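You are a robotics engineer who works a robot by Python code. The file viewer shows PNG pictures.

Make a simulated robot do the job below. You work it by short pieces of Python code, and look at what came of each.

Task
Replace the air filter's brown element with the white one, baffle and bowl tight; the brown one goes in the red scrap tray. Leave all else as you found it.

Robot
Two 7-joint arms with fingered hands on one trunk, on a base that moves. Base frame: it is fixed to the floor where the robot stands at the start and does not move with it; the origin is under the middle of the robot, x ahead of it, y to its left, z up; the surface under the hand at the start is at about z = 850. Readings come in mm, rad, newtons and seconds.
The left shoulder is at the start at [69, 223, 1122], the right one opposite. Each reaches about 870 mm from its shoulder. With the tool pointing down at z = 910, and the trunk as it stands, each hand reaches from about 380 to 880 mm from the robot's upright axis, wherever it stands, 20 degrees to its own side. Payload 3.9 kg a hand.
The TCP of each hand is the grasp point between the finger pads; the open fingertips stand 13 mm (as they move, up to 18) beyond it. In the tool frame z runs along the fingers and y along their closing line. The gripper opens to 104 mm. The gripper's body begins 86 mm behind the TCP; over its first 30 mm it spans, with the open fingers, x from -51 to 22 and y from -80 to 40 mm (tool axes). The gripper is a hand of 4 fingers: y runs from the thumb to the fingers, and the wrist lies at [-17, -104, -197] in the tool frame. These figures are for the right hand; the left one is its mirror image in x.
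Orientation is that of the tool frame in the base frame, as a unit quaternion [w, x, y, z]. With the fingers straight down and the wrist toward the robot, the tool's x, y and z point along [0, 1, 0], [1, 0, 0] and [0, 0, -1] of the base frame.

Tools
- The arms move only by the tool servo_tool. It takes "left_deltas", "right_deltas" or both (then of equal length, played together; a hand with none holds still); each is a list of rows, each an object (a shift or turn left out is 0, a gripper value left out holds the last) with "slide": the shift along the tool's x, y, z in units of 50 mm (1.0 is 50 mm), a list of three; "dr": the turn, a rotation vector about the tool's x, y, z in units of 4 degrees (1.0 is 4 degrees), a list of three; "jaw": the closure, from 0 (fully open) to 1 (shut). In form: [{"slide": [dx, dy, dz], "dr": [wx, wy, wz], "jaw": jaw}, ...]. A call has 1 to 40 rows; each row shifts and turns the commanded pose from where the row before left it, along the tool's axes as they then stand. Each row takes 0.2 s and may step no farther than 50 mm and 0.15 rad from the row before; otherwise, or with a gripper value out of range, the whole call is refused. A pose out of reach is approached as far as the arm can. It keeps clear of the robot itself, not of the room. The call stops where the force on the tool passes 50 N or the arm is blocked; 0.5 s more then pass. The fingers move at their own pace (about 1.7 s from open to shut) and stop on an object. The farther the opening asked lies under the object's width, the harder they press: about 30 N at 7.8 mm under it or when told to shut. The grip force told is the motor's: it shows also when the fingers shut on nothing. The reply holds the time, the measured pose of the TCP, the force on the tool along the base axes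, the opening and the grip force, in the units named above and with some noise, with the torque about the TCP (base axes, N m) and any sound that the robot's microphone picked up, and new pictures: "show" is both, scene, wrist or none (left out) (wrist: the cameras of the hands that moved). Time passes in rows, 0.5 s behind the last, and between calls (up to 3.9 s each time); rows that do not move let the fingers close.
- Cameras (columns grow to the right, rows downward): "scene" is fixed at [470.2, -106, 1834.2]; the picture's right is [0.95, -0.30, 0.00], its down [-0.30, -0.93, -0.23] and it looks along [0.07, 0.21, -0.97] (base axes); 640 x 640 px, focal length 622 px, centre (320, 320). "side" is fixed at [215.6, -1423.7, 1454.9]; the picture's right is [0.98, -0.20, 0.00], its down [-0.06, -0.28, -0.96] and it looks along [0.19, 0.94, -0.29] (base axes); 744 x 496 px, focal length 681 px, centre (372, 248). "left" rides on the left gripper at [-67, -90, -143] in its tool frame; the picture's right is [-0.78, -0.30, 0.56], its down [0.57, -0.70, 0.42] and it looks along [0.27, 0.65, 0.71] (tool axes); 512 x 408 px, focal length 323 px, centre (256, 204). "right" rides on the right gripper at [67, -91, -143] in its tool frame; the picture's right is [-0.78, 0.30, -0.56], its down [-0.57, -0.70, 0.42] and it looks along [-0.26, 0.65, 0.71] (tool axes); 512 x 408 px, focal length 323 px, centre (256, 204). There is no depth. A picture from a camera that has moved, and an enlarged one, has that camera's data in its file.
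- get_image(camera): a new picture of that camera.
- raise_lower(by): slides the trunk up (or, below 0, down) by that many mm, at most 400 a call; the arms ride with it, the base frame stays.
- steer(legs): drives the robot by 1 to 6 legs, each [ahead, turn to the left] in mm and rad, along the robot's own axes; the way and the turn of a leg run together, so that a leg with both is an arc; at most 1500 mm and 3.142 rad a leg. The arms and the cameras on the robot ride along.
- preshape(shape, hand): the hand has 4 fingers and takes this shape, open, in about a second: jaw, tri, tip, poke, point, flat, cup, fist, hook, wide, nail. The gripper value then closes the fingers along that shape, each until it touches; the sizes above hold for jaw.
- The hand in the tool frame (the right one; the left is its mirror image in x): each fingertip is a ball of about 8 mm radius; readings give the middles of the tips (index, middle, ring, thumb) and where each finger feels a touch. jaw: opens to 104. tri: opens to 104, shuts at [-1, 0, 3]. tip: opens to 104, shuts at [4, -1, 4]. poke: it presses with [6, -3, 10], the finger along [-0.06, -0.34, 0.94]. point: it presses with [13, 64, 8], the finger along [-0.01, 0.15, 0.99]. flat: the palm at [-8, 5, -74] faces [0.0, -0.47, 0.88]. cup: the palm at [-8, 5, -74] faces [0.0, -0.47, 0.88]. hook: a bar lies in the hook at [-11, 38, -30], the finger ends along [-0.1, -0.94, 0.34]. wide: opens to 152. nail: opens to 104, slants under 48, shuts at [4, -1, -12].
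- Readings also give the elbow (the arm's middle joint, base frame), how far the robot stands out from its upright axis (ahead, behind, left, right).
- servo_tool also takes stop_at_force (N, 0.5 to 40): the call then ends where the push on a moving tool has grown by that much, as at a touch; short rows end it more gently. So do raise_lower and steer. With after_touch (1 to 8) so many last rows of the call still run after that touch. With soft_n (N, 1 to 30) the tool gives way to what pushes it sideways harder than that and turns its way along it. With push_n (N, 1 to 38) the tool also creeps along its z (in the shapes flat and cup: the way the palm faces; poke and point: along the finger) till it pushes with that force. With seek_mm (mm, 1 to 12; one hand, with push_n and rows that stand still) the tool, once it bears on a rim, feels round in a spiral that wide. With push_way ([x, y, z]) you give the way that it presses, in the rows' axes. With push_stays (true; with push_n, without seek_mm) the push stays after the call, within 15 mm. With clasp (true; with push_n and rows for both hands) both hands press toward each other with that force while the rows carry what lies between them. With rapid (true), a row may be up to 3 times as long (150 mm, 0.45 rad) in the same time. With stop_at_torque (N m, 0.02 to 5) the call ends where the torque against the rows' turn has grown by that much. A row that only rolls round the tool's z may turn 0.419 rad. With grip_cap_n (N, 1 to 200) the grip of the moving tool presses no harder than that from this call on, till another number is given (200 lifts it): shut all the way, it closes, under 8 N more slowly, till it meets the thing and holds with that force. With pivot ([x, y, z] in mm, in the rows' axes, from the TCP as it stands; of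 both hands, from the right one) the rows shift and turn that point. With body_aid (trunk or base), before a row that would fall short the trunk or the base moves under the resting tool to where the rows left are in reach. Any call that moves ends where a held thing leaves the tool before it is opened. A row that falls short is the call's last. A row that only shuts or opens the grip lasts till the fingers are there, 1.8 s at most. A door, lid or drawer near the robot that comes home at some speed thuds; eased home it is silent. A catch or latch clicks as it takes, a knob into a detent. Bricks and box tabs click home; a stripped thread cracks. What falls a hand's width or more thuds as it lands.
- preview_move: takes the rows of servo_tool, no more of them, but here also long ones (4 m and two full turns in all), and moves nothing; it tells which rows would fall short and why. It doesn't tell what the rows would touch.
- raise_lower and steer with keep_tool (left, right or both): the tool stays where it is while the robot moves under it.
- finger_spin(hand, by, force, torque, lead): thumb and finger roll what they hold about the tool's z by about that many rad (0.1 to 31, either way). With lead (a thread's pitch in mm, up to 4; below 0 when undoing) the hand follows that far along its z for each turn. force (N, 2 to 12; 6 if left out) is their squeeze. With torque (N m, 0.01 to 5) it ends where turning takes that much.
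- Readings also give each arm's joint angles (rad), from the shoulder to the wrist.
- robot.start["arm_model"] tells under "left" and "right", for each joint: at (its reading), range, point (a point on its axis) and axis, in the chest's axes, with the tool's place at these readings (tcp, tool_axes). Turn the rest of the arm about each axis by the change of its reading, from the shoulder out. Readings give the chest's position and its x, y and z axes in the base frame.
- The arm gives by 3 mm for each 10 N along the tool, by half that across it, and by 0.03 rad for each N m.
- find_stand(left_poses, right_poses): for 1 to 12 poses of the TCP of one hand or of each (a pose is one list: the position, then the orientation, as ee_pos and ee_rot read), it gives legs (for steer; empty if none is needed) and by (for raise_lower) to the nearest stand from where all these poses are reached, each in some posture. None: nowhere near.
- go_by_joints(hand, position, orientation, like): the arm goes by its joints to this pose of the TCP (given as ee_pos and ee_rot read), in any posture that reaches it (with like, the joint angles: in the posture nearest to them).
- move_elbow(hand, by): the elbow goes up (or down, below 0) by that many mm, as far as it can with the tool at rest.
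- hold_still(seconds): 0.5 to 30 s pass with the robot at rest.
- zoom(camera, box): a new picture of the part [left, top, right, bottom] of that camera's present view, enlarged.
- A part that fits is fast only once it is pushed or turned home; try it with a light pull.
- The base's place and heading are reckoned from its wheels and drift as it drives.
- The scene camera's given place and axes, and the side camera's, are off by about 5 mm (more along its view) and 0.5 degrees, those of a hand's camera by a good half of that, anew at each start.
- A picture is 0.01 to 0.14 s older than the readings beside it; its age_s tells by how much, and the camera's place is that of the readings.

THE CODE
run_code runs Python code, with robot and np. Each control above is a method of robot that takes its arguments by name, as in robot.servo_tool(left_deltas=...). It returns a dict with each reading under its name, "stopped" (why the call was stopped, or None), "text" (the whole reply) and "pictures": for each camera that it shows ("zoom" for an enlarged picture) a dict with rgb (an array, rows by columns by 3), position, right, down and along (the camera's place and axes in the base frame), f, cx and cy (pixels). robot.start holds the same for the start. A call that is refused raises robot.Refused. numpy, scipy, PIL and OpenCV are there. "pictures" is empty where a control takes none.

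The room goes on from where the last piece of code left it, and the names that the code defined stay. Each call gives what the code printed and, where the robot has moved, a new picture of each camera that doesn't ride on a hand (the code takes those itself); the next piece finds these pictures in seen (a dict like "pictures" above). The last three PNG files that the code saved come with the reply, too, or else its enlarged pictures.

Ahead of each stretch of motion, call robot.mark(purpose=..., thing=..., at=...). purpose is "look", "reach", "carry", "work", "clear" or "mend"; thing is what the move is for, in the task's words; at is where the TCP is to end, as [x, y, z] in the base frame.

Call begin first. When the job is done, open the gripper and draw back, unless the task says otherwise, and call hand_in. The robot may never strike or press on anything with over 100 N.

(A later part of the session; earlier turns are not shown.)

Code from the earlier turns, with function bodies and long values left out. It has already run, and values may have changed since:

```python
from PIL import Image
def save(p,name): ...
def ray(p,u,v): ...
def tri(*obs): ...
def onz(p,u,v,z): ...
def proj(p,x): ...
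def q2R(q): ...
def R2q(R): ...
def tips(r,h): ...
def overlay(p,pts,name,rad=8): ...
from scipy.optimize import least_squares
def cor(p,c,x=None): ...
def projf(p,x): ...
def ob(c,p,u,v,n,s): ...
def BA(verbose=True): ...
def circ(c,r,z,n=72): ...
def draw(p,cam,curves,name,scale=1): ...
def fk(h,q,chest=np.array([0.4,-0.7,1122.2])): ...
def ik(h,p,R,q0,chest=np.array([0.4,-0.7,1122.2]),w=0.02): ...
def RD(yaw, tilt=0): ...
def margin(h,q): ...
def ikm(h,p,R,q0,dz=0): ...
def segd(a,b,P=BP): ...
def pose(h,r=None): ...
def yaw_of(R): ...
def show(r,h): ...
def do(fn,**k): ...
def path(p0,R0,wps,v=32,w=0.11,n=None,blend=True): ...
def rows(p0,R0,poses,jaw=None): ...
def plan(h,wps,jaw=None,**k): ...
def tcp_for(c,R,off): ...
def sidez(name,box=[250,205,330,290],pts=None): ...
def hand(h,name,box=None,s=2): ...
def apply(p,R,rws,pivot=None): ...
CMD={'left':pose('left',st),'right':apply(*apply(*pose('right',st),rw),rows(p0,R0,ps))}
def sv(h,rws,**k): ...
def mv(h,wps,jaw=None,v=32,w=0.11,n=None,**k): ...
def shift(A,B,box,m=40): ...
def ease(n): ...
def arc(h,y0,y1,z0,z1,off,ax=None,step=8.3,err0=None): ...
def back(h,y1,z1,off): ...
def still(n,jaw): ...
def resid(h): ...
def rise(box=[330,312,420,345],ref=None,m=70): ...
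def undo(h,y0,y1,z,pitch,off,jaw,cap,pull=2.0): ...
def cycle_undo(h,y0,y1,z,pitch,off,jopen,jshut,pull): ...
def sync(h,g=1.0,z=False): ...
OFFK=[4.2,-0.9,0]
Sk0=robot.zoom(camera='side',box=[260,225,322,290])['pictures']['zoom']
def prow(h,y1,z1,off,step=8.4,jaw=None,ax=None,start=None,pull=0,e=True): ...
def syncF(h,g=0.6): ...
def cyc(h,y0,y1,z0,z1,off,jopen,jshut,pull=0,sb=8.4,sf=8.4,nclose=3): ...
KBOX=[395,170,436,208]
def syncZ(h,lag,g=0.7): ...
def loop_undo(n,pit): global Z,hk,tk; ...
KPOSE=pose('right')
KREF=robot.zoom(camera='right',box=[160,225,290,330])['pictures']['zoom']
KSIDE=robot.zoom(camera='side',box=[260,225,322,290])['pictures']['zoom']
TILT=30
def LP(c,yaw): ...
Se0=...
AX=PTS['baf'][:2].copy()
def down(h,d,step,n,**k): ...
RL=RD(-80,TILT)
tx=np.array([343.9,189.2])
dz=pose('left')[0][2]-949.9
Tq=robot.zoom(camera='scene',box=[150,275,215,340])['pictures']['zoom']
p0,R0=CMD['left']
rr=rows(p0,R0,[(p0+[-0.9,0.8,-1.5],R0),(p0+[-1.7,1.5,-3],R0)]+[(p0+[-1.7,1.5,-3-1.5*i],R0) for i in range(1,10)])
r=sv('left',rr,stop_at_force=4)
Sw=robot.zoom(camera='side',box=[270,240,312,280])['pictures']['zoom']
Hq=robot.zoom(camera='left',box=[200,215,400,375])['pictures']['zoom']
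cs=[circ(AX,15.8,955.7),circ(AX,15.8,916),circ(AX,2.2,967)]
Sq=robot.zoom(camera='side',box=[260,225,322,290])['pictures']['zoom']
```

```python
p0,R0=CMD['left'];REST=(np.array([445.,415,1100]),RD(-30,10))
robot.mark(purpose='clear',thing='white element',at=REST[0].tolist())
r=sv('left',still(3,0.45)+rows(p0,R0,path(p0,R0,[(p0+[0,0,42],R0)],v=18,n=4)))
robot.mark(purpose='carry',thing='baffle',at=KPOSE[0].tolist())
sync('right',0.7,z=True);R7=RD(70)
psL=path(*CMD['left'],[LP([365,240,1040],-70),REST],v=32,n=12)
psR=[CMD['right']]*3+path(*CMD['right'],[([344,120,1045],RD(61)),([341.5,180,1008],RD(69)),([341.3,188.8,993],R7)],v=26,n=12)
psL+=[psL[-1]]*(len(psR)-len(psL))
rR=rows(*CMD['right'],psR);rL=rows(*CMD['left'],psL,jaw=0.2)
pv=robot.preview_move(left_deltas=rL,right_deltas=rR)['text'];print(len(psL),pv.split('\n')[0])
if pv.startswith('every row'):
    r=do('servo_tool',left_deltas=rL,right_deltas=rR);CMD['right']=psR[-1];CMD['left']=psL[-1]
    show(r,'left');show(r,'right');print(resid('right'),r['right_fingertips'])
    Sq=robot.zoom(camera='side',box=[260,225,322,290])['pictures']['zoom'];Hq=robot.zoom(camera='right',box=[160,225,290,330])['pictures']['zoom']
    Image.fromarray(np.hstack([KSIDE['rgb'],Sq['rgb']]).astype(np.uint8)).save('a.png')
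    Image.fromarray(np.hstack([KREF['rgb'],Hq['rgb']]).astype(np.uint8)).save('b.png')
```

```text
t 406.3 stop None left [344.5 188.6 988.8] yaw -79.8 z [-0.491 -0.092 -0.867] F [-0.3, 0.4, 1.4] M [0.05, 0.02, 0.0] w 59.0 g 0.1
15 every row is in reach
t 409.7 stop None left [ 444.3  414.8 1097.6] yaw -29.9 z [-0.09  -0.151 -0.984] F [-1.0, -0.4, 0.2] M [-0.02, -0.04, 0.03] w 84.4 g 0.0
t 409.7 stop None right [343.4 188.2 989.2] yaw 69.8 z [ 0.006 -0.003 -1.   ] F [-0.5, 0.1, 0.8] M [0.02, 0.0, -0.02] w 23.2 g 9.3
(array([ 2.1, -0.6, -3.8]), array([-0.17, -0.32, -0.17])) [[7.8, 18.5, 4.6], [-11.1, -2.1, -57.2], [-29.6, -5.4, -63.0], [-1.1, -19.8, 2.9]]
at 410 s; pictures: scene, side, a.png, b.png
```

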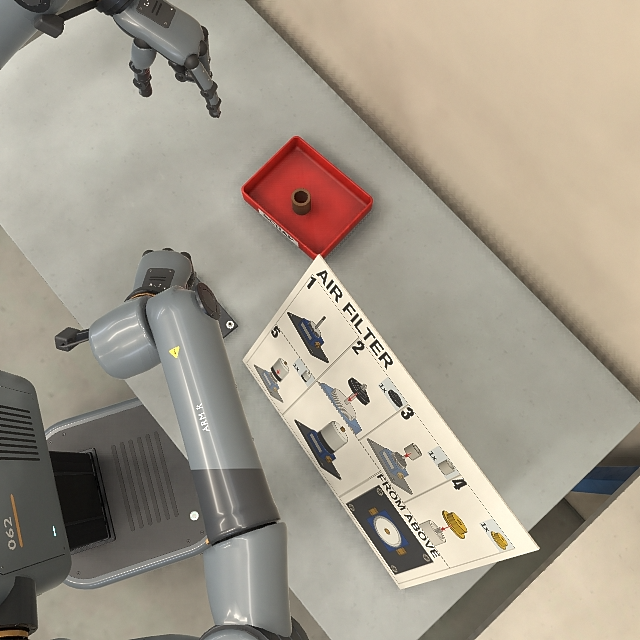

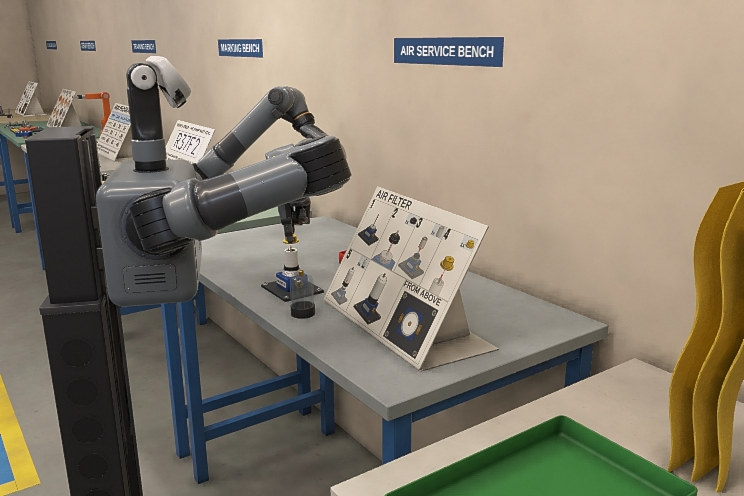

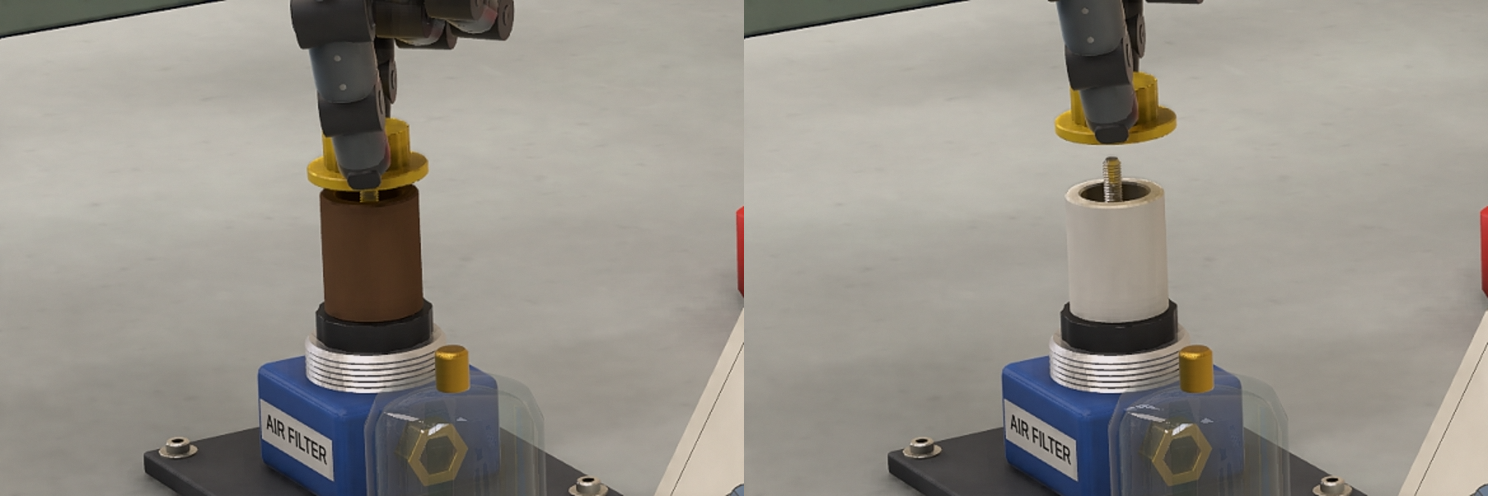

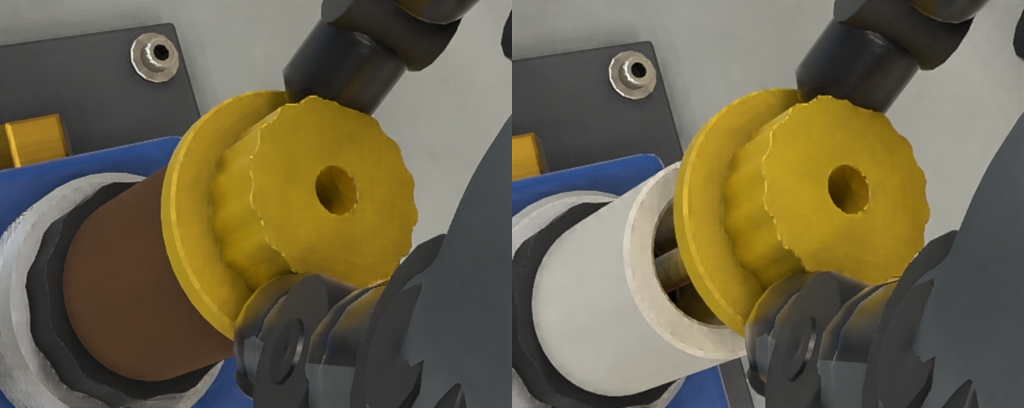

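```python
def nudge(h,d,n=2,**k):
    p0,R0=CMD[h];return sv(h,rows(p0,R0,[(p0+np.array(d)*(i+1)/n,R0) for i in range(n)]),**k)
CMD['right']=(pose('right')[0],CMD['right'][1])
r=nudge('right',[-2.1,0.9,-6],2)
def kcheck():
    global Sq,Hq
    Sq=robot.zoom(camera='side',box=[275,228,307,260])['pictures']['zoom'];Hq=robot.zoom(camera='right',box=[160,225,290,330])['pictures']['zoom']
    dz=pose('right')[0][2]-975.5+5.6
    cs=[circ(AX,19.7,958.7+dz),circ(AX,19.7,955.7+dz),circ(AX,3.3,971.7+dz),circ(AX,15.8,955.7),circ(AX,2.2,967)]
    draw(Sq,'side',cs,'a.png');draw(Hq,'right',cs,'b.png',2)
kcheck()
dz=5.6;draw(KREF,'right',[circ(AX,19.7,958.7+dz),circ(AX,19.7,955.7+dz),circ(AX,3.3,971.7+dz),circ(AX,15.8,955.7)],'c.png',2)
```

```text
t 410.6 stop None right [342.3 189.4 984.9] yaw 69.5 z [ 0.004 -0.003 -1.   ] F [0.5, 0.5, -0.8] M [0.0, 0.01, -0.01] w 23.2 g 10.5
at 411 s; pictures: scene, side, a.png, b.png, c.png
```

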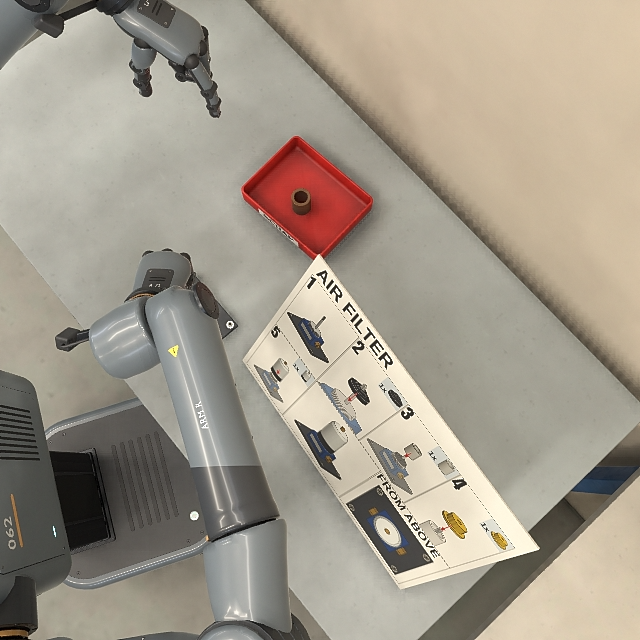

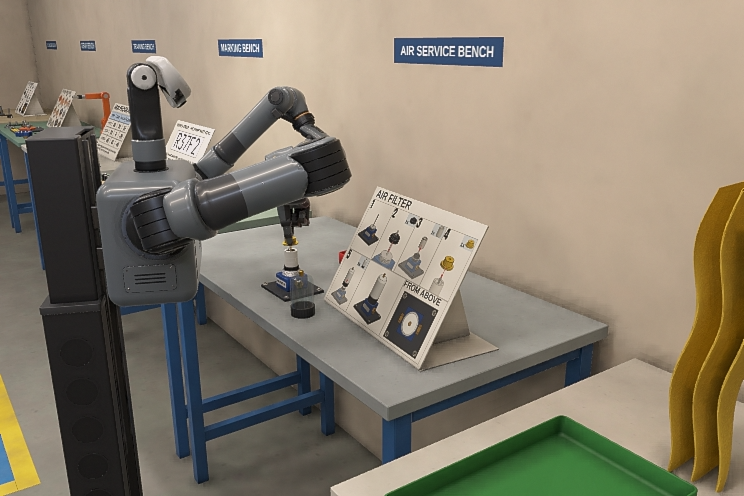

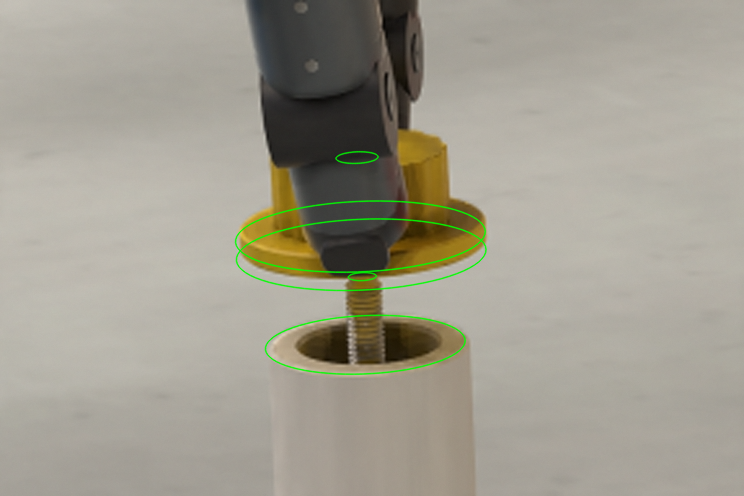

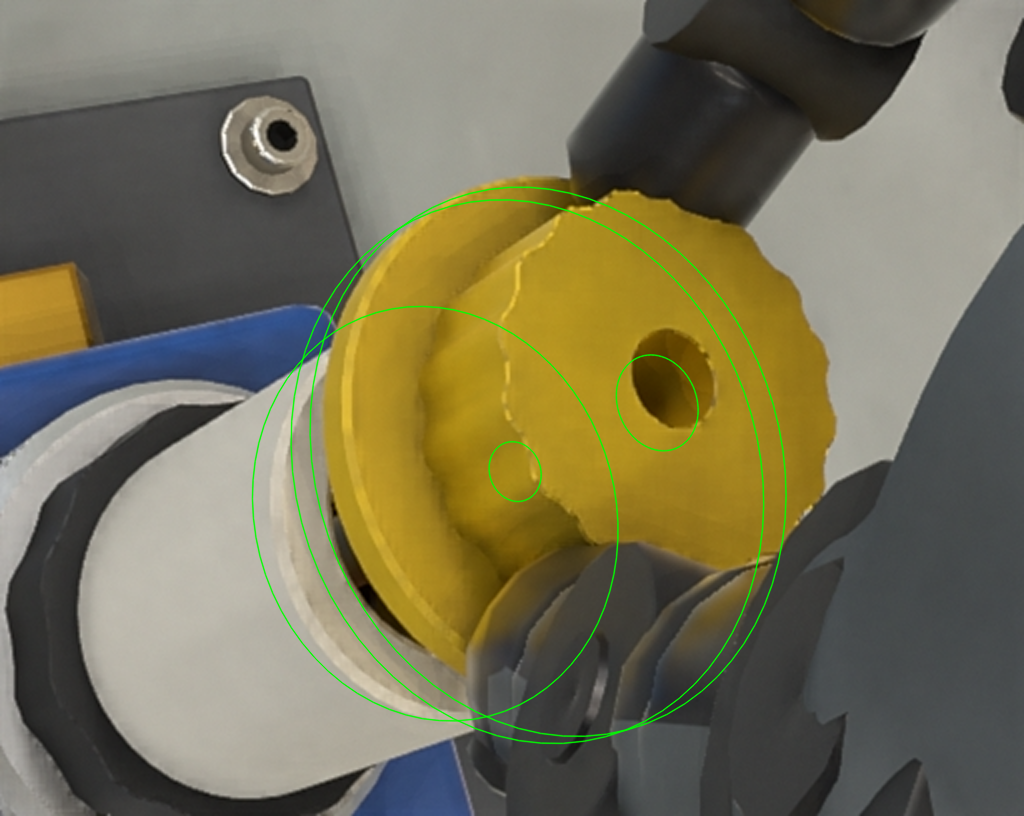

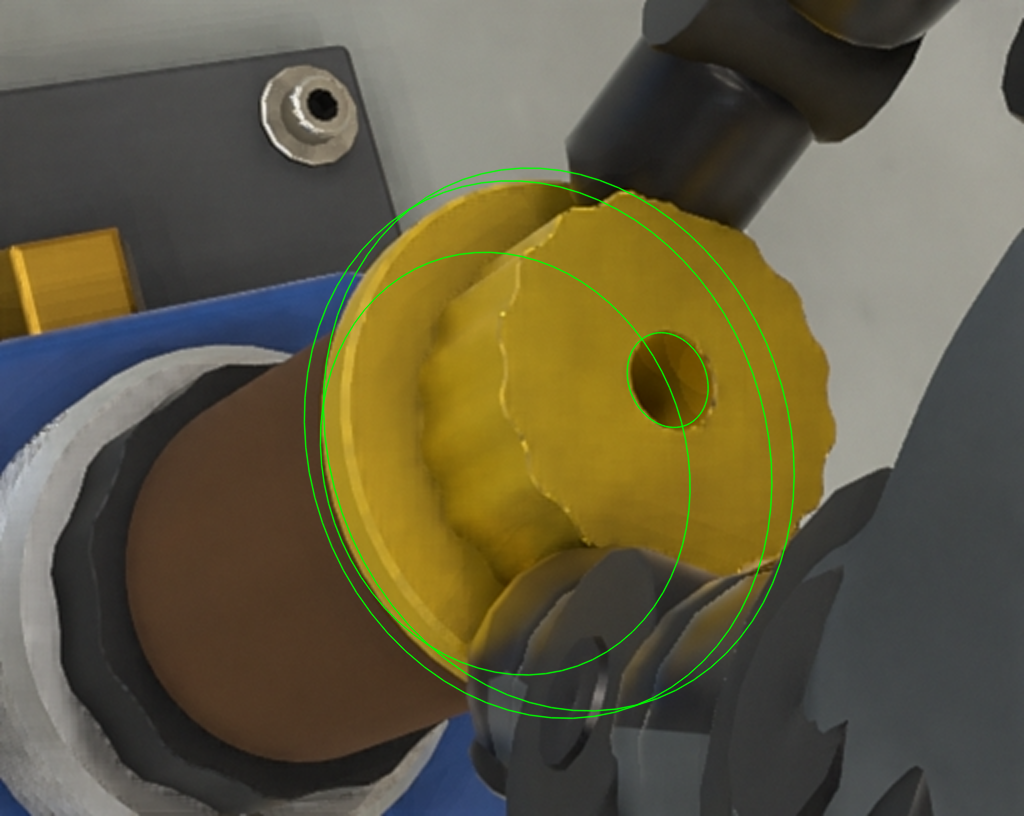

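```python
def relfit(Hq,s4uv,blueuv,Sq2):
    # true shift of the camera against the reference picture, from two fixed marks and the side picture
    q0=cor(KREF,'right');q1=cor(Hq,'right')
    A=onz(q0,322/2,103/2,862.9).astype(float);B=onz(q0,19/2,248/2,886).astype(float)
    sx,sy,c=shift(KSIDE,Sq2,[395,152,436,190],90);qs=cor(KSIDE,'side');P=np.r_[AX,963]
    def f(d):
        q=dict(q1);q['position']=q0['position']+d
        r=[(projf(q,A)-np.array(s4uv))/1.5,(projf(qs,P+d)-projf(qs,P)-[sx,sy])/0.5]
        return np.concatenate(r)
    s=least_squares(f,[0,0,10]);return s.x.round(2),s.fun.round(1),(sx,sy,c),(q1['position']-q0['position']).round(1)
Sq2=robot.zoom(camera='side',box=[260,225,322,290])['pictures']['zoom']
print(relfit(Hq,(282/2,135/2),None,Sq2))
print(shift(Sk0,KSIDE,KBOX,60))
for i in range(3):
    H=robot.zoom(camera='right',box=[160,225,290,330])['pictures']['zoom'];print(H['position'],H['along'])
print(KREF['position'],KREF['along'])
```

```text
(array([ 0.45,  0.89, 10.86]), array([-1.1, -0.1, -0.4,  0.2]), (np.float64(-0.06), np.float64(-33.18), 0.79), array([0.8, 2.2, 9.4]))
(np.float64(-1.88), np.float64(-16.73), 0.9)
[ 248.7  129.2 1127.3] [ 0.4774  0.5123 -0.714 ]
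[ 248.7  129.2 1127.3] [ 0.4774  0.5123 -0.714 ]
[ 248.7  129.2 1127.3] [ 0.4774  0.5123 -0.714 ]
[ 247.9  127.  1117.9] [ 0.4763  0.5143 -0.7131]
at 411 s; pictures: 236_zoom.png, 237_zoom.png, 238_zoom.png
```

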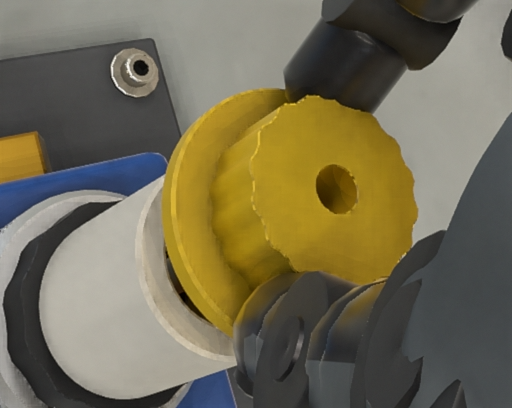

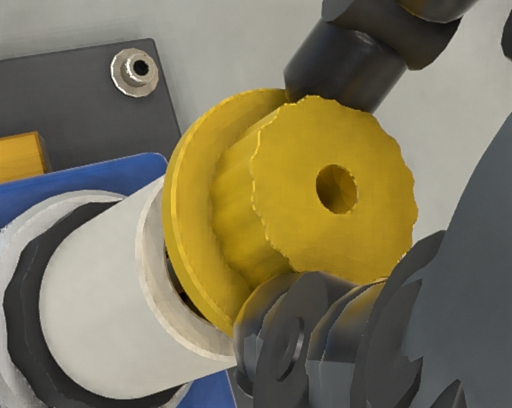

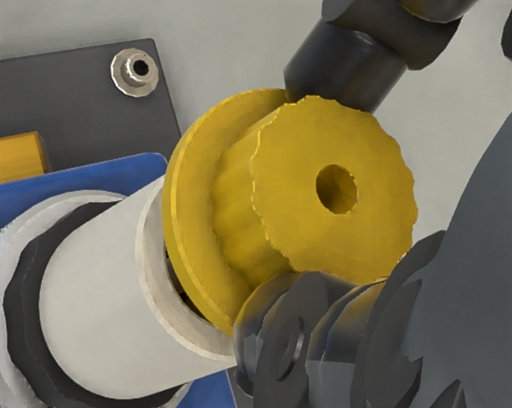

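```python
p0,R0=CMD['right']
rr=rows(p0,R0,[(p0+[-0.4,-0.2,-1.5*i],R0) for i in range(1,12)])
r=sv('right',rr,stop_at_force=3)
Z,hh,s=rise(KBOX,Sk0,70);print('rise over tight',hh,s);kcheck()
```

```text
t 412.4 stop stopped in row 6 (right hand): the force on the tool changed by as much as was asked; the commanded pose now lies on the row's line, as far along as the tool got right [340.7 189.2 979.4] yaw 69.5 z [ 0.004 -0.003 -1.   ] F [-0.5, -0.8, 0.3] M [-0.03, -0.04, 0.02] w 23.3 g 9.9
rise over tight -22.24 (np.float64(3.63), np.float64(66.41), 0.72)
at 412 s; pictures: scene, side, a.png, b.png
```

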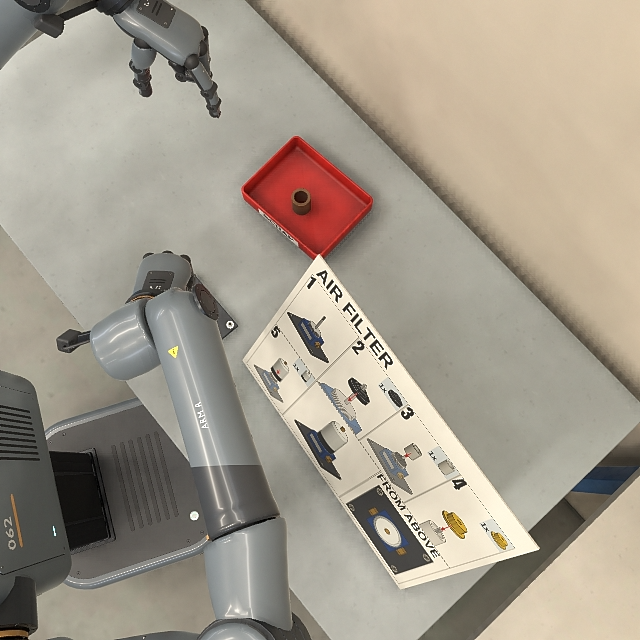

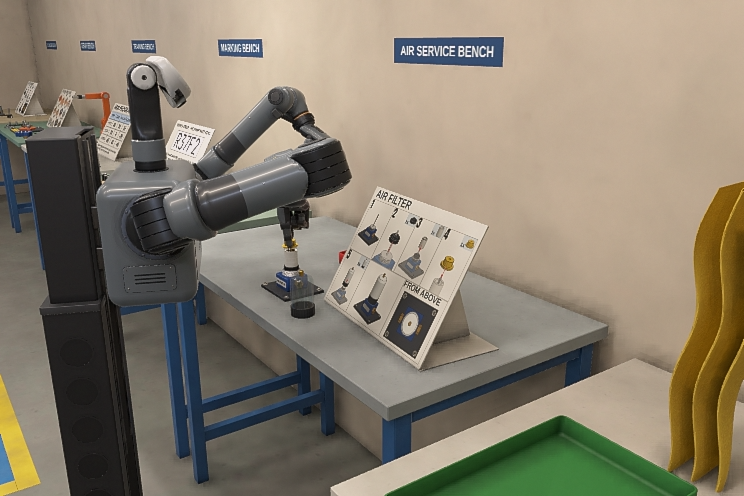

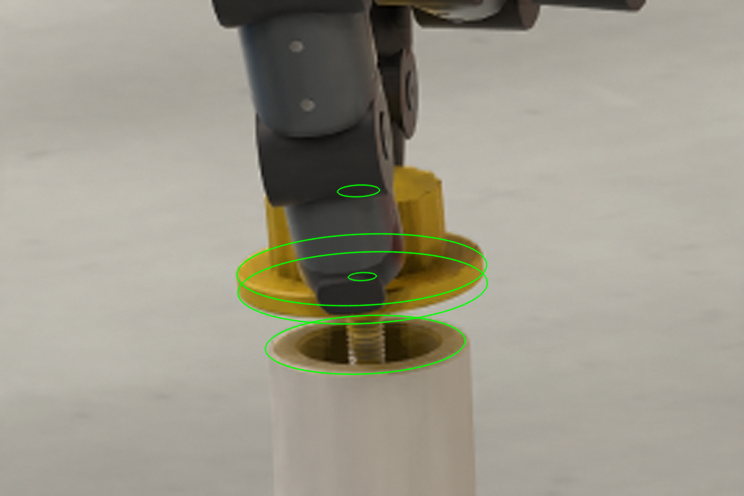

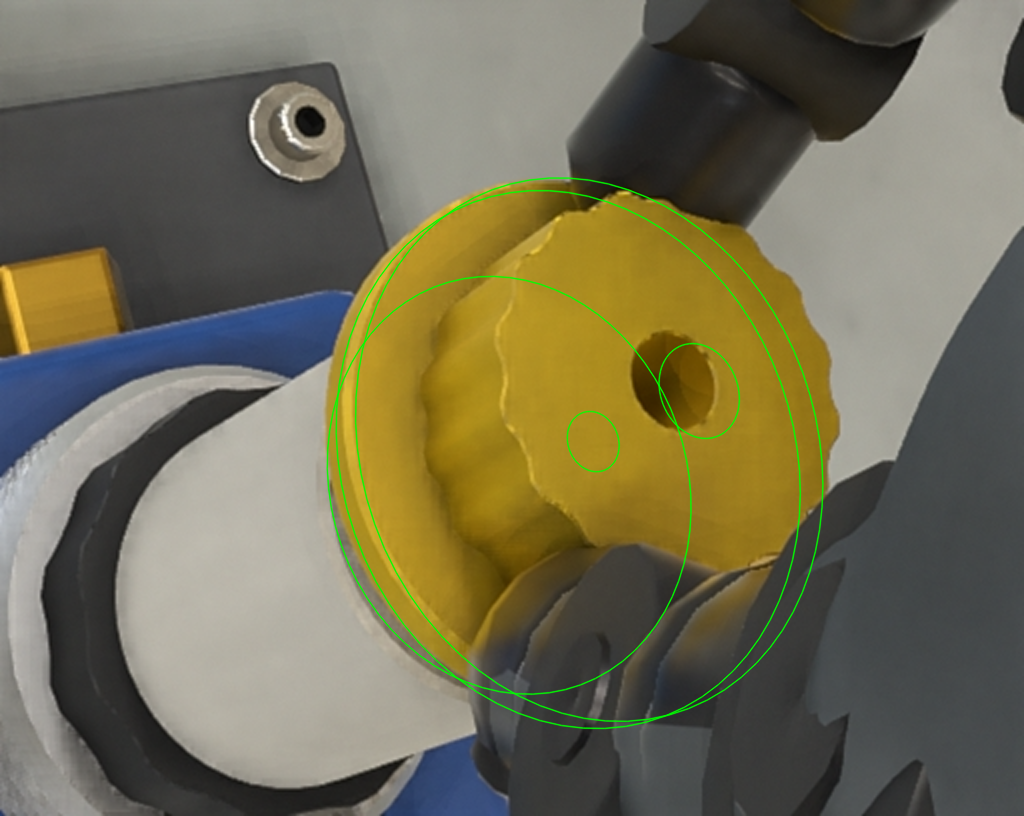

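```python
Sq2=robot.zoom(camera='side',box=[260,225,322,290])['pictures']['zoom']
print(relfit(Hq,(310/2,121/2),None,Sq2))
p0,R0=CMD['right']
rr=rows(p0,R0,[(p0+[1.0,-0.4,0],R0)]+[(p0+[1.0,-0.4,-1.2*i],R0) for i in range(1,10)])
r=sv('right',rr,stop_at_force=4.5)
kcheck();Sq2=robot.zoom(camera='side',box=[260,225,322,290])['pictures']['zoom'];print(shift(KSIDE,Sq2,[395,152,436,184],40))
```

```text
(array([-0.33,  1.23,  4.76]), array([-0.8, -0. , -0.3,  0.2]), (np.float64(-1.81), np.float64(-15.21), 0.81), array([-2.1,  1. ,  3.3]))
t 414.7 stop stopped in row 9 (right hand): the force on the tool changed by as much as was asked; the commanded pose now lies on the row's line, as far along as the tool got right [342.1 187.1 974.2] yaw 69.7 z [ 0.004 -0.001 -1.   ] F [0.6, 0.1, 1.2] M [0.03, 0.02, 0.01] w 23.9 g 10.3
(np.float64(0.89), np.float64(5.09), 0.98)
at 415 s; pictures: scene, side, a.png, b.png
```

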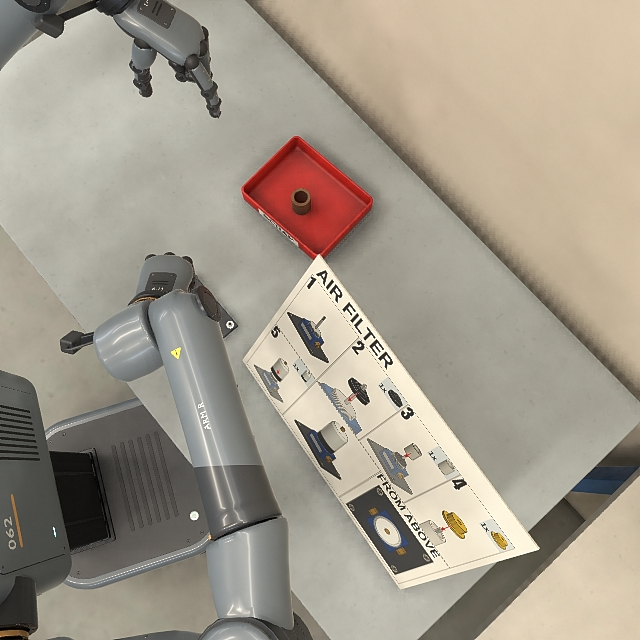

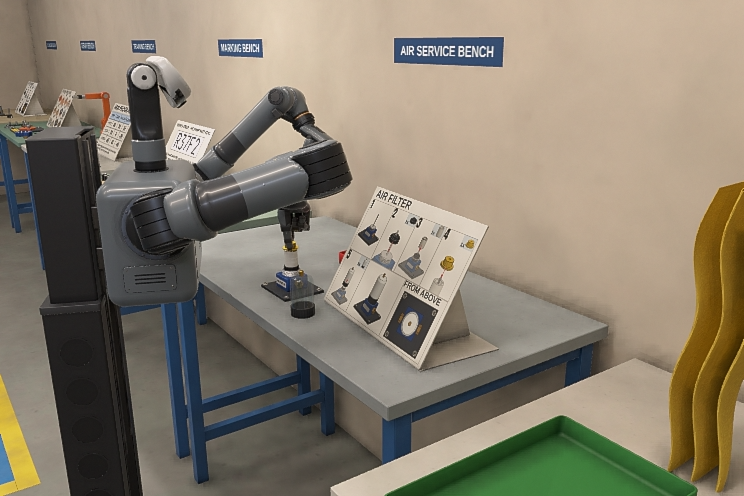

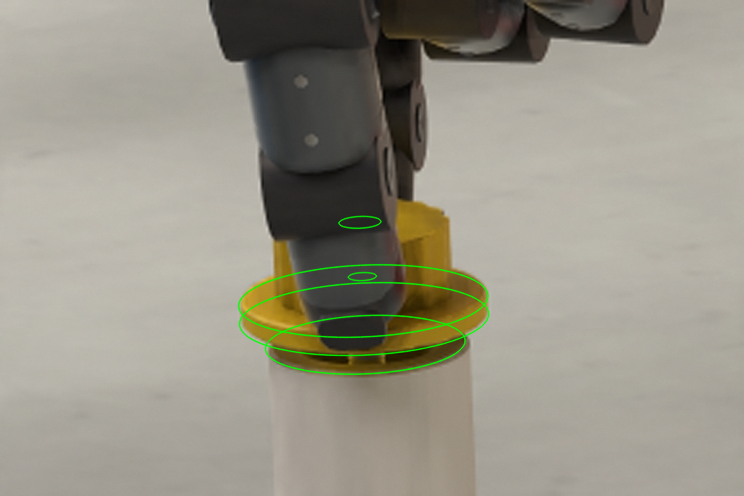

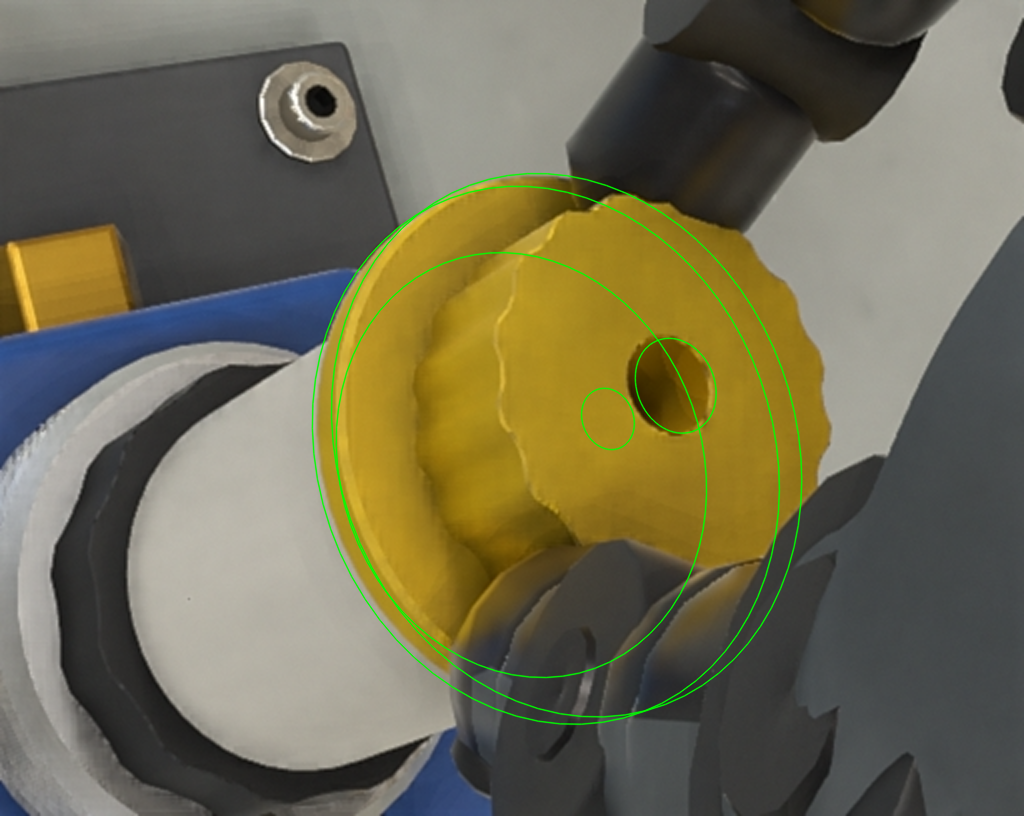

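```python
robot.mark(purpose='work',thing='baffle',at=[341,189,970.5])
CMD['right']=(pose('right')[0],CMD['right'][1])
hk=3.9
r=sv('right',prow('right',-30,973.0,OFFK),pivot=OFFK,stop_at_torque=0.15);print(resid('right'))
KB2=[395,152,436,182]
def kh():
    Z=robot.zoom(camera='side',box=[260,225,322,290])['pictures']['zoom'];s=shift(KSIDE,Z,KB2,25);return Z,round(5.6-s[1]/2.986,2),s
def reopen(h,y,z,off,jopen): return still(2,jopen)+prow(h,y,z,off,8.4,jopen)
if not r['stopped']:
    syncF('right')
    r=sv('right',reopen('right',70,970.3+3.6,OFFK,0.6),pivot=OFFK);print(resid('right'))
Z,hh,s=kh();print(hh,s);save(Z,'a.png');hand('right','b.png',[160,225,290,330]);
```

```text
t 417.9 stop None right [337.2 184.4 973. ] yaw -30.2 z [ 0.006 -0.006 -1.   ] F [0.5, -1.5, 1.2] M [0.0, -0.03, 0.03] w 23.8 g 10.0
(array([ 0.2, -0.3,  0. ]), array([-0.34, -0.33, -0.16]))
t 422.6 stop None right [342.3 188.7 974.2] yaw 69.9 z [ 0.001 -0.006 -1.   ] F [-0.2, 1.0, -0.1] M [-0.01, -0.04, 0.02] w 41.3 g 0.0
(array([-0.3,  0.5,  0.3]), array([-0.36, -0.05, -0.15]))
3.56 (np.float64(0.74), np.float64(6.09), 0.99)
at 423 s; pictures: scene, side, a.png, b.png
```

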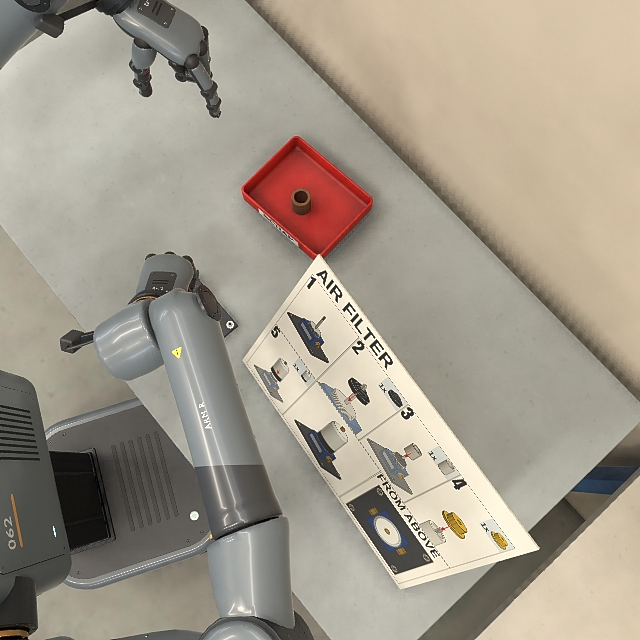

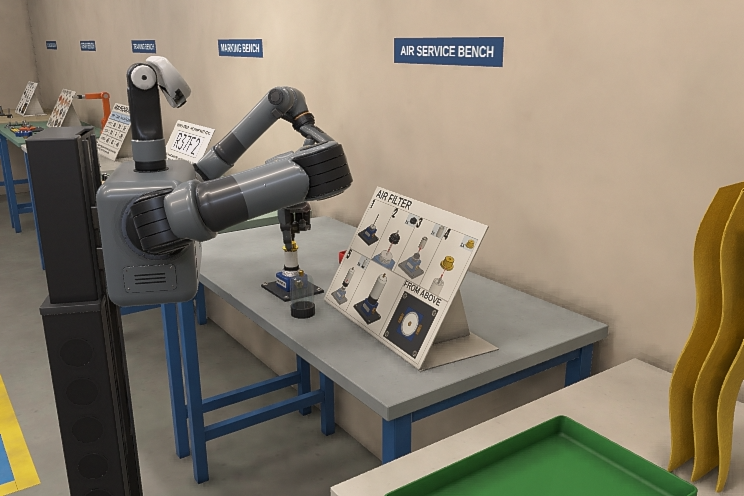

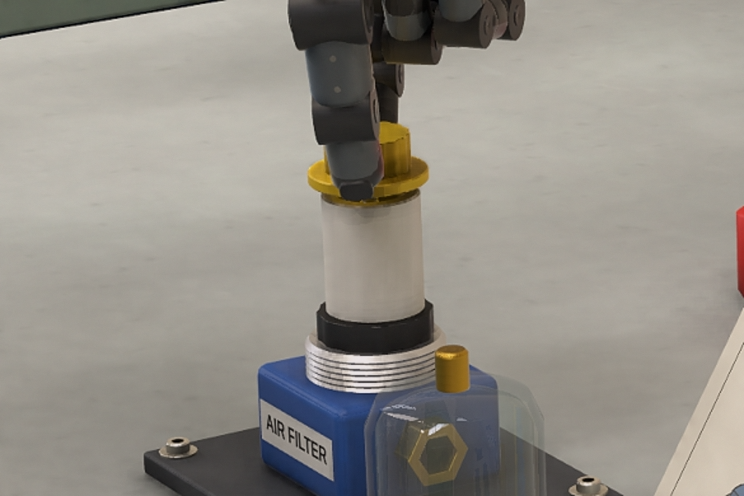

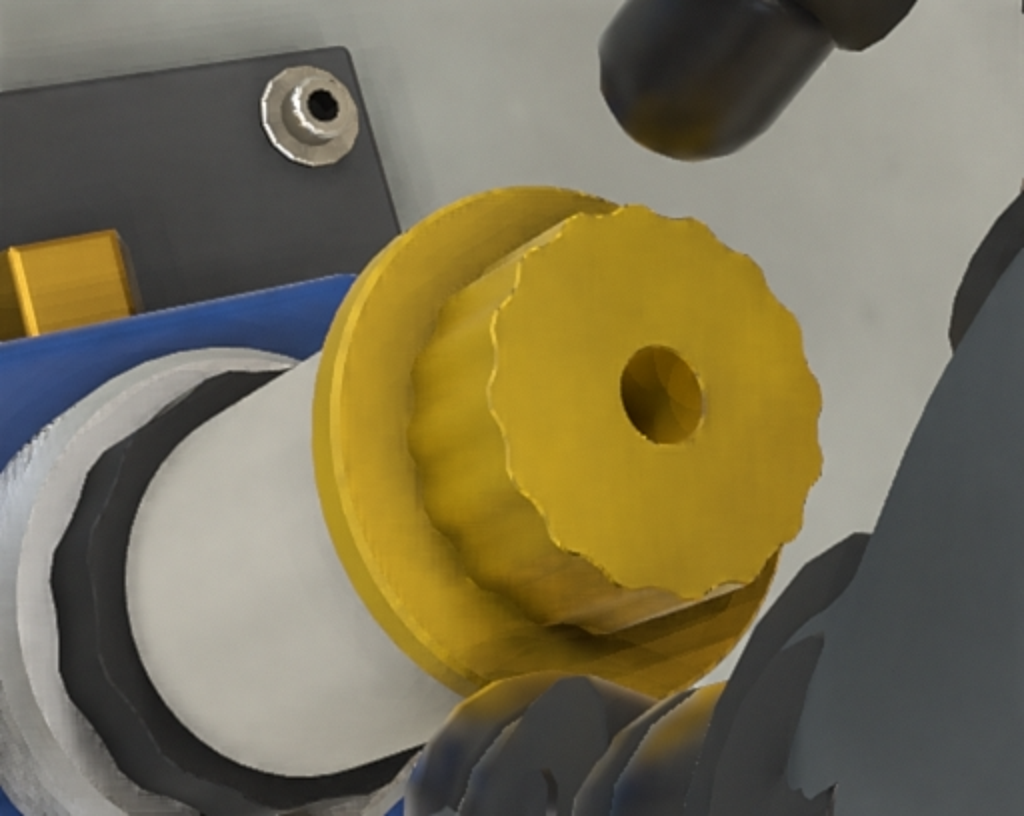

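```python
hk=3.56
def docyc(h,y0,y1,z0,z1,off,jopen,jshut):
    a=still(4,jshut)+prow(h,y1,z1,off);s=apply(*CMD[h],a,off)
    return a+still(2,jopen)+prow(h,y0,z1,off,8.4,jopen,start=s)
for i in range(12):
    syncF('right');syncZ('right',0,0.5)
    r=sv('right',docyc('right',70,-30,970.3+hk,970.3+hk-0.28,OFFK,0.61,0.86),pivot=OFFK)
    Z,hh,s=kh();print('   rise',hh,s,resid('right')[0],[l for l in r['text'].split('\n') if 'sound' in l.lower()])
    ok=(not r['stopped']) and 0.15<hk-hh<0.45;hk=hh
    if not ok or hh<0.5: break
save(Z,'a.png');hand('right','b.png',[160,225,290,330]);print(shift(Sk0,Z,[405,165,436,196],12))
```

```text
t 431.3 stop None right [343.1 189.4 973.9] yaw 70.0 z [ 0.001 -0.004 -1.   ] F [-0.8, -0.3, 0.5] M [-0.03, -0.01, -0.01] w 41.8 g 0.2
   rise 3.29 (np.float64(0.62), np.float64(6.9), 0.98) [0.5 1.2 0.3] []
t 440.0 stop None right [342.  189.1 973.1] yaw 69.9 z [ 0.001 -0.006 -1.   ] F [-0.3, 0.3, -0.3] M [-0.03, -0.01, 0.0] w 40.6 g 0.0
   rise 3.06 (np.float64(0.76), np.float64(7.57), 0.98) [-0.6  0.9 -0.2] []
t 448.3 stop None right [342.5 189.1 972.7] yaw 70.0 z [ 0.002 -0.002 -1.   ] F [-0.4, 0.0, 0.0] M [-0.01, 0.0, 0.03] w 40.6 g 0.1
   rise 2.87 (np.float64(0.86), np.float64(8.14), 0.99) [-0.1  0.9 -0.4] []
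t 456.9 stop None right [342.3 189.6 973.5] yaw 69.9 z [ 0.002 -0.002 -1.   ] F [0.2, -0.1, 0.0] M [0.01, 0.0, -0.01] w 41.1 g 0.0
   rise 2.61 (np.float64(0.83), np.float64(8.94), 0.99) [-0.3  1.4  0.6] []
t 465.9 stop None right [342.2 189.1 974. ] yaw 70.2 z [-0.001 -0.006 -1.   ] F [0.6, 0.1, -0.4] M [0.01, 0.03, 0.01] w 39.7 g 0.1
   rise 2.36 (np.float64(0.86), np.float64(9.67), 0.98) [-0.4  0.9  1.4] []
t 474.5 stop None right [342.  187.8 972.2] yaw 70.0 z [ 0.004 -0.001 -1.   ] F [-0.6, -0.5, 0.3] M [-0.03, 0.02, 0.01] w 39.8 g 0.0
   rise 2.11 (np.float64(0.99), np.float64(10.42), 0.98) [-0.6 -0.4 -0.2] []
t 482.9 stop None right [342.2 187.2 973.6] yaw 69.7 z [ 0.002 -0.    -1.   ] F [0.3, 0.5, 0.3] M [0.03, 0.01, 0.02] w 41.3 g 0.0
   rise 1.79 (np.float64(0.99), np.float64(11.39), 0.98) [-0.4 -1.   1.5] []
t 491.5 stop None right [343.1 189.4 971.3] yaw 70.1 z [ 0.006 -0.001 -1.   ] F [0.6, 0.1, 0.5] M [0.0, -0.01, 0.0] w 41.7 g 0.1
   rise 1.51 (np.float64(1.08), np.float64(12.2), 0.98) [ 0.5  1.2 -0.5] []
t 500.2 stop None right [341.6 189.  971.7] yaw 70.0 z [ 0.004 -0.003 -1.   ] F [-1.0, 0.6, -0.8] M [-0.01, -0.04, -0.01] w 40.7 g 0.0
   rise 1.25 (np.float64(1.05), np.float64(12.98), 0.99) [-1.   0.8  0.2] []
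t 508.6 stop None right [343.6 188.1 971.2] yaw 69.8 z [ 0.006 -0.003 -1.   ] F [0.2, 1.2, -0.3] M [0.0, -0.01, 0.02] w 40.8 g 0.1
   rise 0.98 (np.float64(0.94), np.float64(13.79), 0.99) [ 1.  -0.1 -0.1] []
t 517.3 stop None right [343.5 188.4 971. ] yaw 69.7 z [ 0.  0. -1.] F [0.7, -0.2, 0.2] M [0.01, 0.0, -0.01] w 40.8 g 0.0
   rise 0.73 (np.float64(1.0), np.float64(14.55), 0.98) [0.9 0.2 0. ] []
t 525.8 stop None right [343.1 187.3 970.6] yaw 69.9 z [ 0.006 -0.001 -1.   ] F [-0.1, 0.4, 0.2] M [-0.02, -0.02, -0.01] w 41.0 g 0.0
   rise 0.49 (np.float64(1.19), np.float64(15.27), 0.98) [ 0.5 -0.9 -0.1] []
(np.float64(0.06), np.float64(-1.85), 0.92)
at 526 s; pictures: scene, side, a.png, b.png
```

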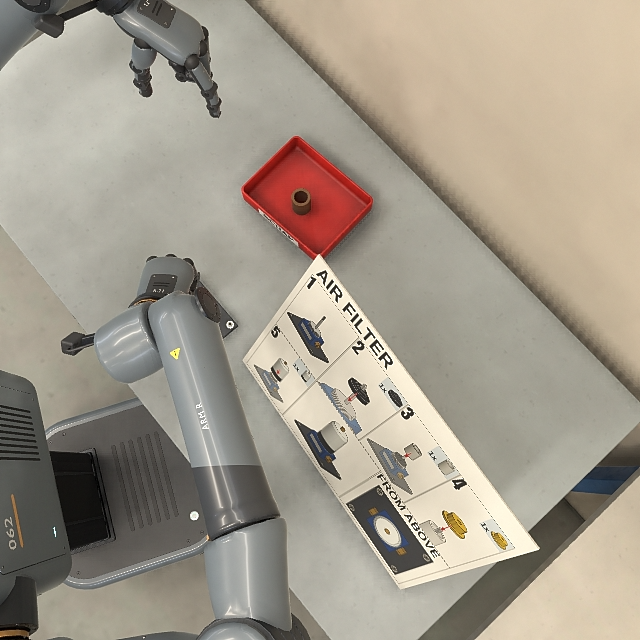

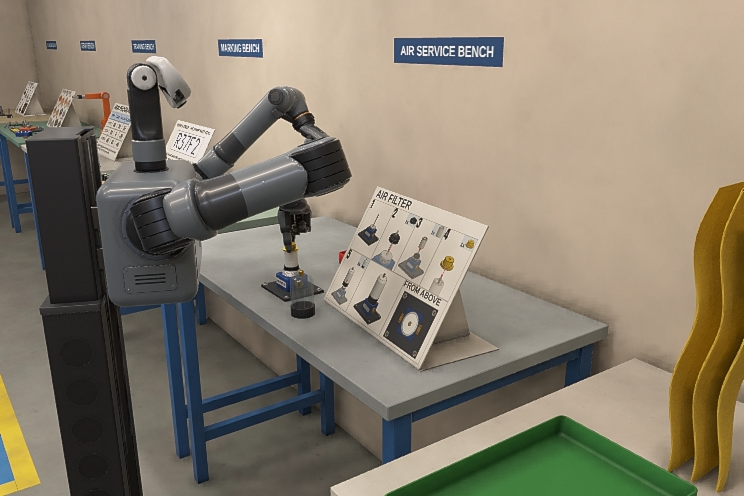

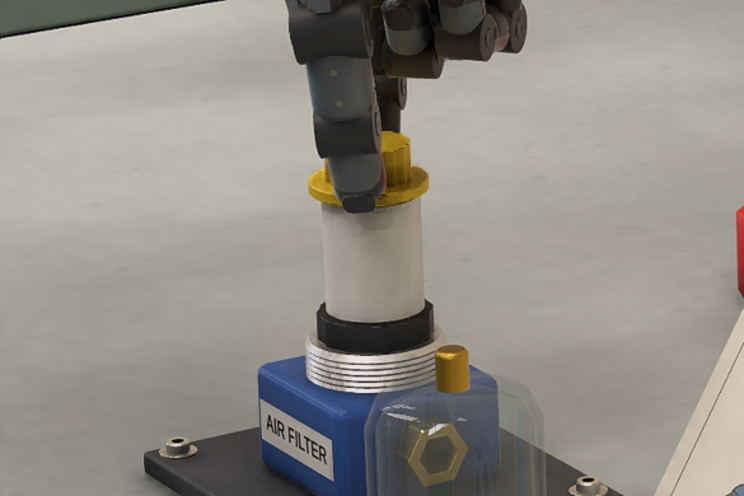

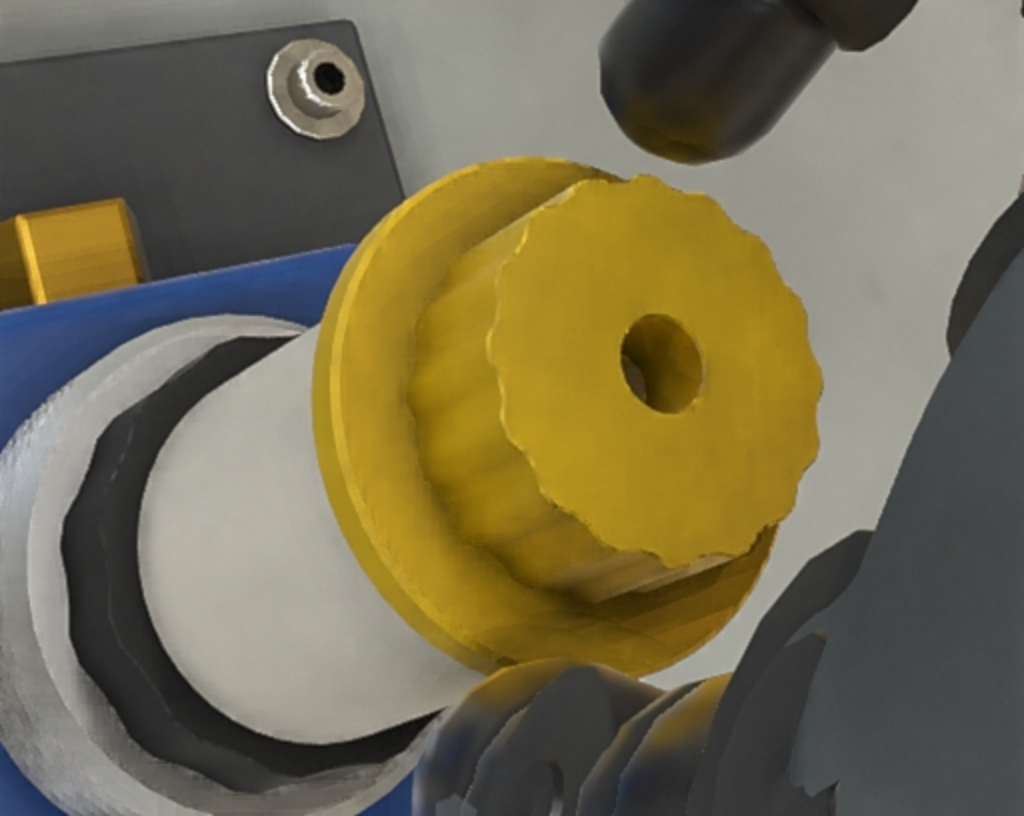

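```python
def snd(r): return [l for l in r['text'].split('\n') if any(w in l.lower() for w in ['sound','heard','crack','click','thud'])]
def axtorque(h,r):
    p,R=pose(h,r);F=np.array(r[h+'_wrist_force']);d=p-np.r_[AX,p[2]]
    return round(r[h+'_moment'][2]+np.cross(d/1000,F)[2],3)
for k,step in enumerate([6,4,4]):
    syncF('right');syncZ('right',0,0.5)
    r=sv('right',still(4,0.9),grip_cap_n=14) if 0 else None
    r=sv('right',still(4,0.9)+prow('right',-30,970.3+max(0,hk-0.28),OFFK,step),pivot=OFFK,stop_at_torque=0.1,grip_cap_n=14);print('  axis torque',axtorque('right',r),snd(r))
    if r['stopped'] or axtorque('right',r)>0.08: break
    hk-=0.28
    r=sv('right',reopen('right',70,970.3+max(0,hk),OFFK,0.61),pivot=OFFK)
    Z,hh,s=kh();print('   rise',hh,shift(Sk0,Z,[405,165,436,196],12))
Hk2=hand('right','b.png',[160,225,290,330]);sidez('a.png',[260,225,322,290]);
```

```text
t 531.3 stop None right [335.3 183.4 970.6] yaw -30.0 z [ 0.004 -0.002 -1.   ] F [3.4, 1.1, 0.6] M [0.01, -0.1, 0.01] w 23.4 g 13.4
  axis torque 0.025 []
t 535.7 stop None right [342.4 189.  970.2] yaw 70.1 z [ 0.005 -0.005 -1.   ] F [0.1, 0.4, 1.1] M [0.03, -0.06, 0.0] w 40.8 g 0.1
   rise 0.17 (np.float64(0.11), np.float64(-1.01), 0.93)
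t 543.6 stop None right [336.2 183.8 971.3] yaw -30.3 z [-0.002 -0.004 -1.   ] F [0.3, 0.4, -2.6] M [-0.03, 0.03, 0.0] w 22.1 g 13.9
  axis torque 0.001 []
t 548.7 stop None right [342.9 187.6 971.6] yaw 69.6 z [ 0.001 -0.004 -1.   ] F [-0.2, -0.6, 0.3] M [0.0, 0.0, -0.01] w 39.8 g 0.0
   rise 0.02 (np.float64(0.07), np.float64(-0.28), 0.93)
t 557.9 stop stopped in row 31 (right hand): the torque grew by the amount asked; the commanded pose is now the measured one right [337.6 184.8 969.7] yaw -27.5 z [ 0.001 -0.006 -1.   ] F [-0.3, -0.8, -0.6] M [-0.01, -0.03, 0.1] w 24.4 g 14.0
  axis torque 0.099 []
at 558 s; pictures: scene, side, b.png, a.png
```

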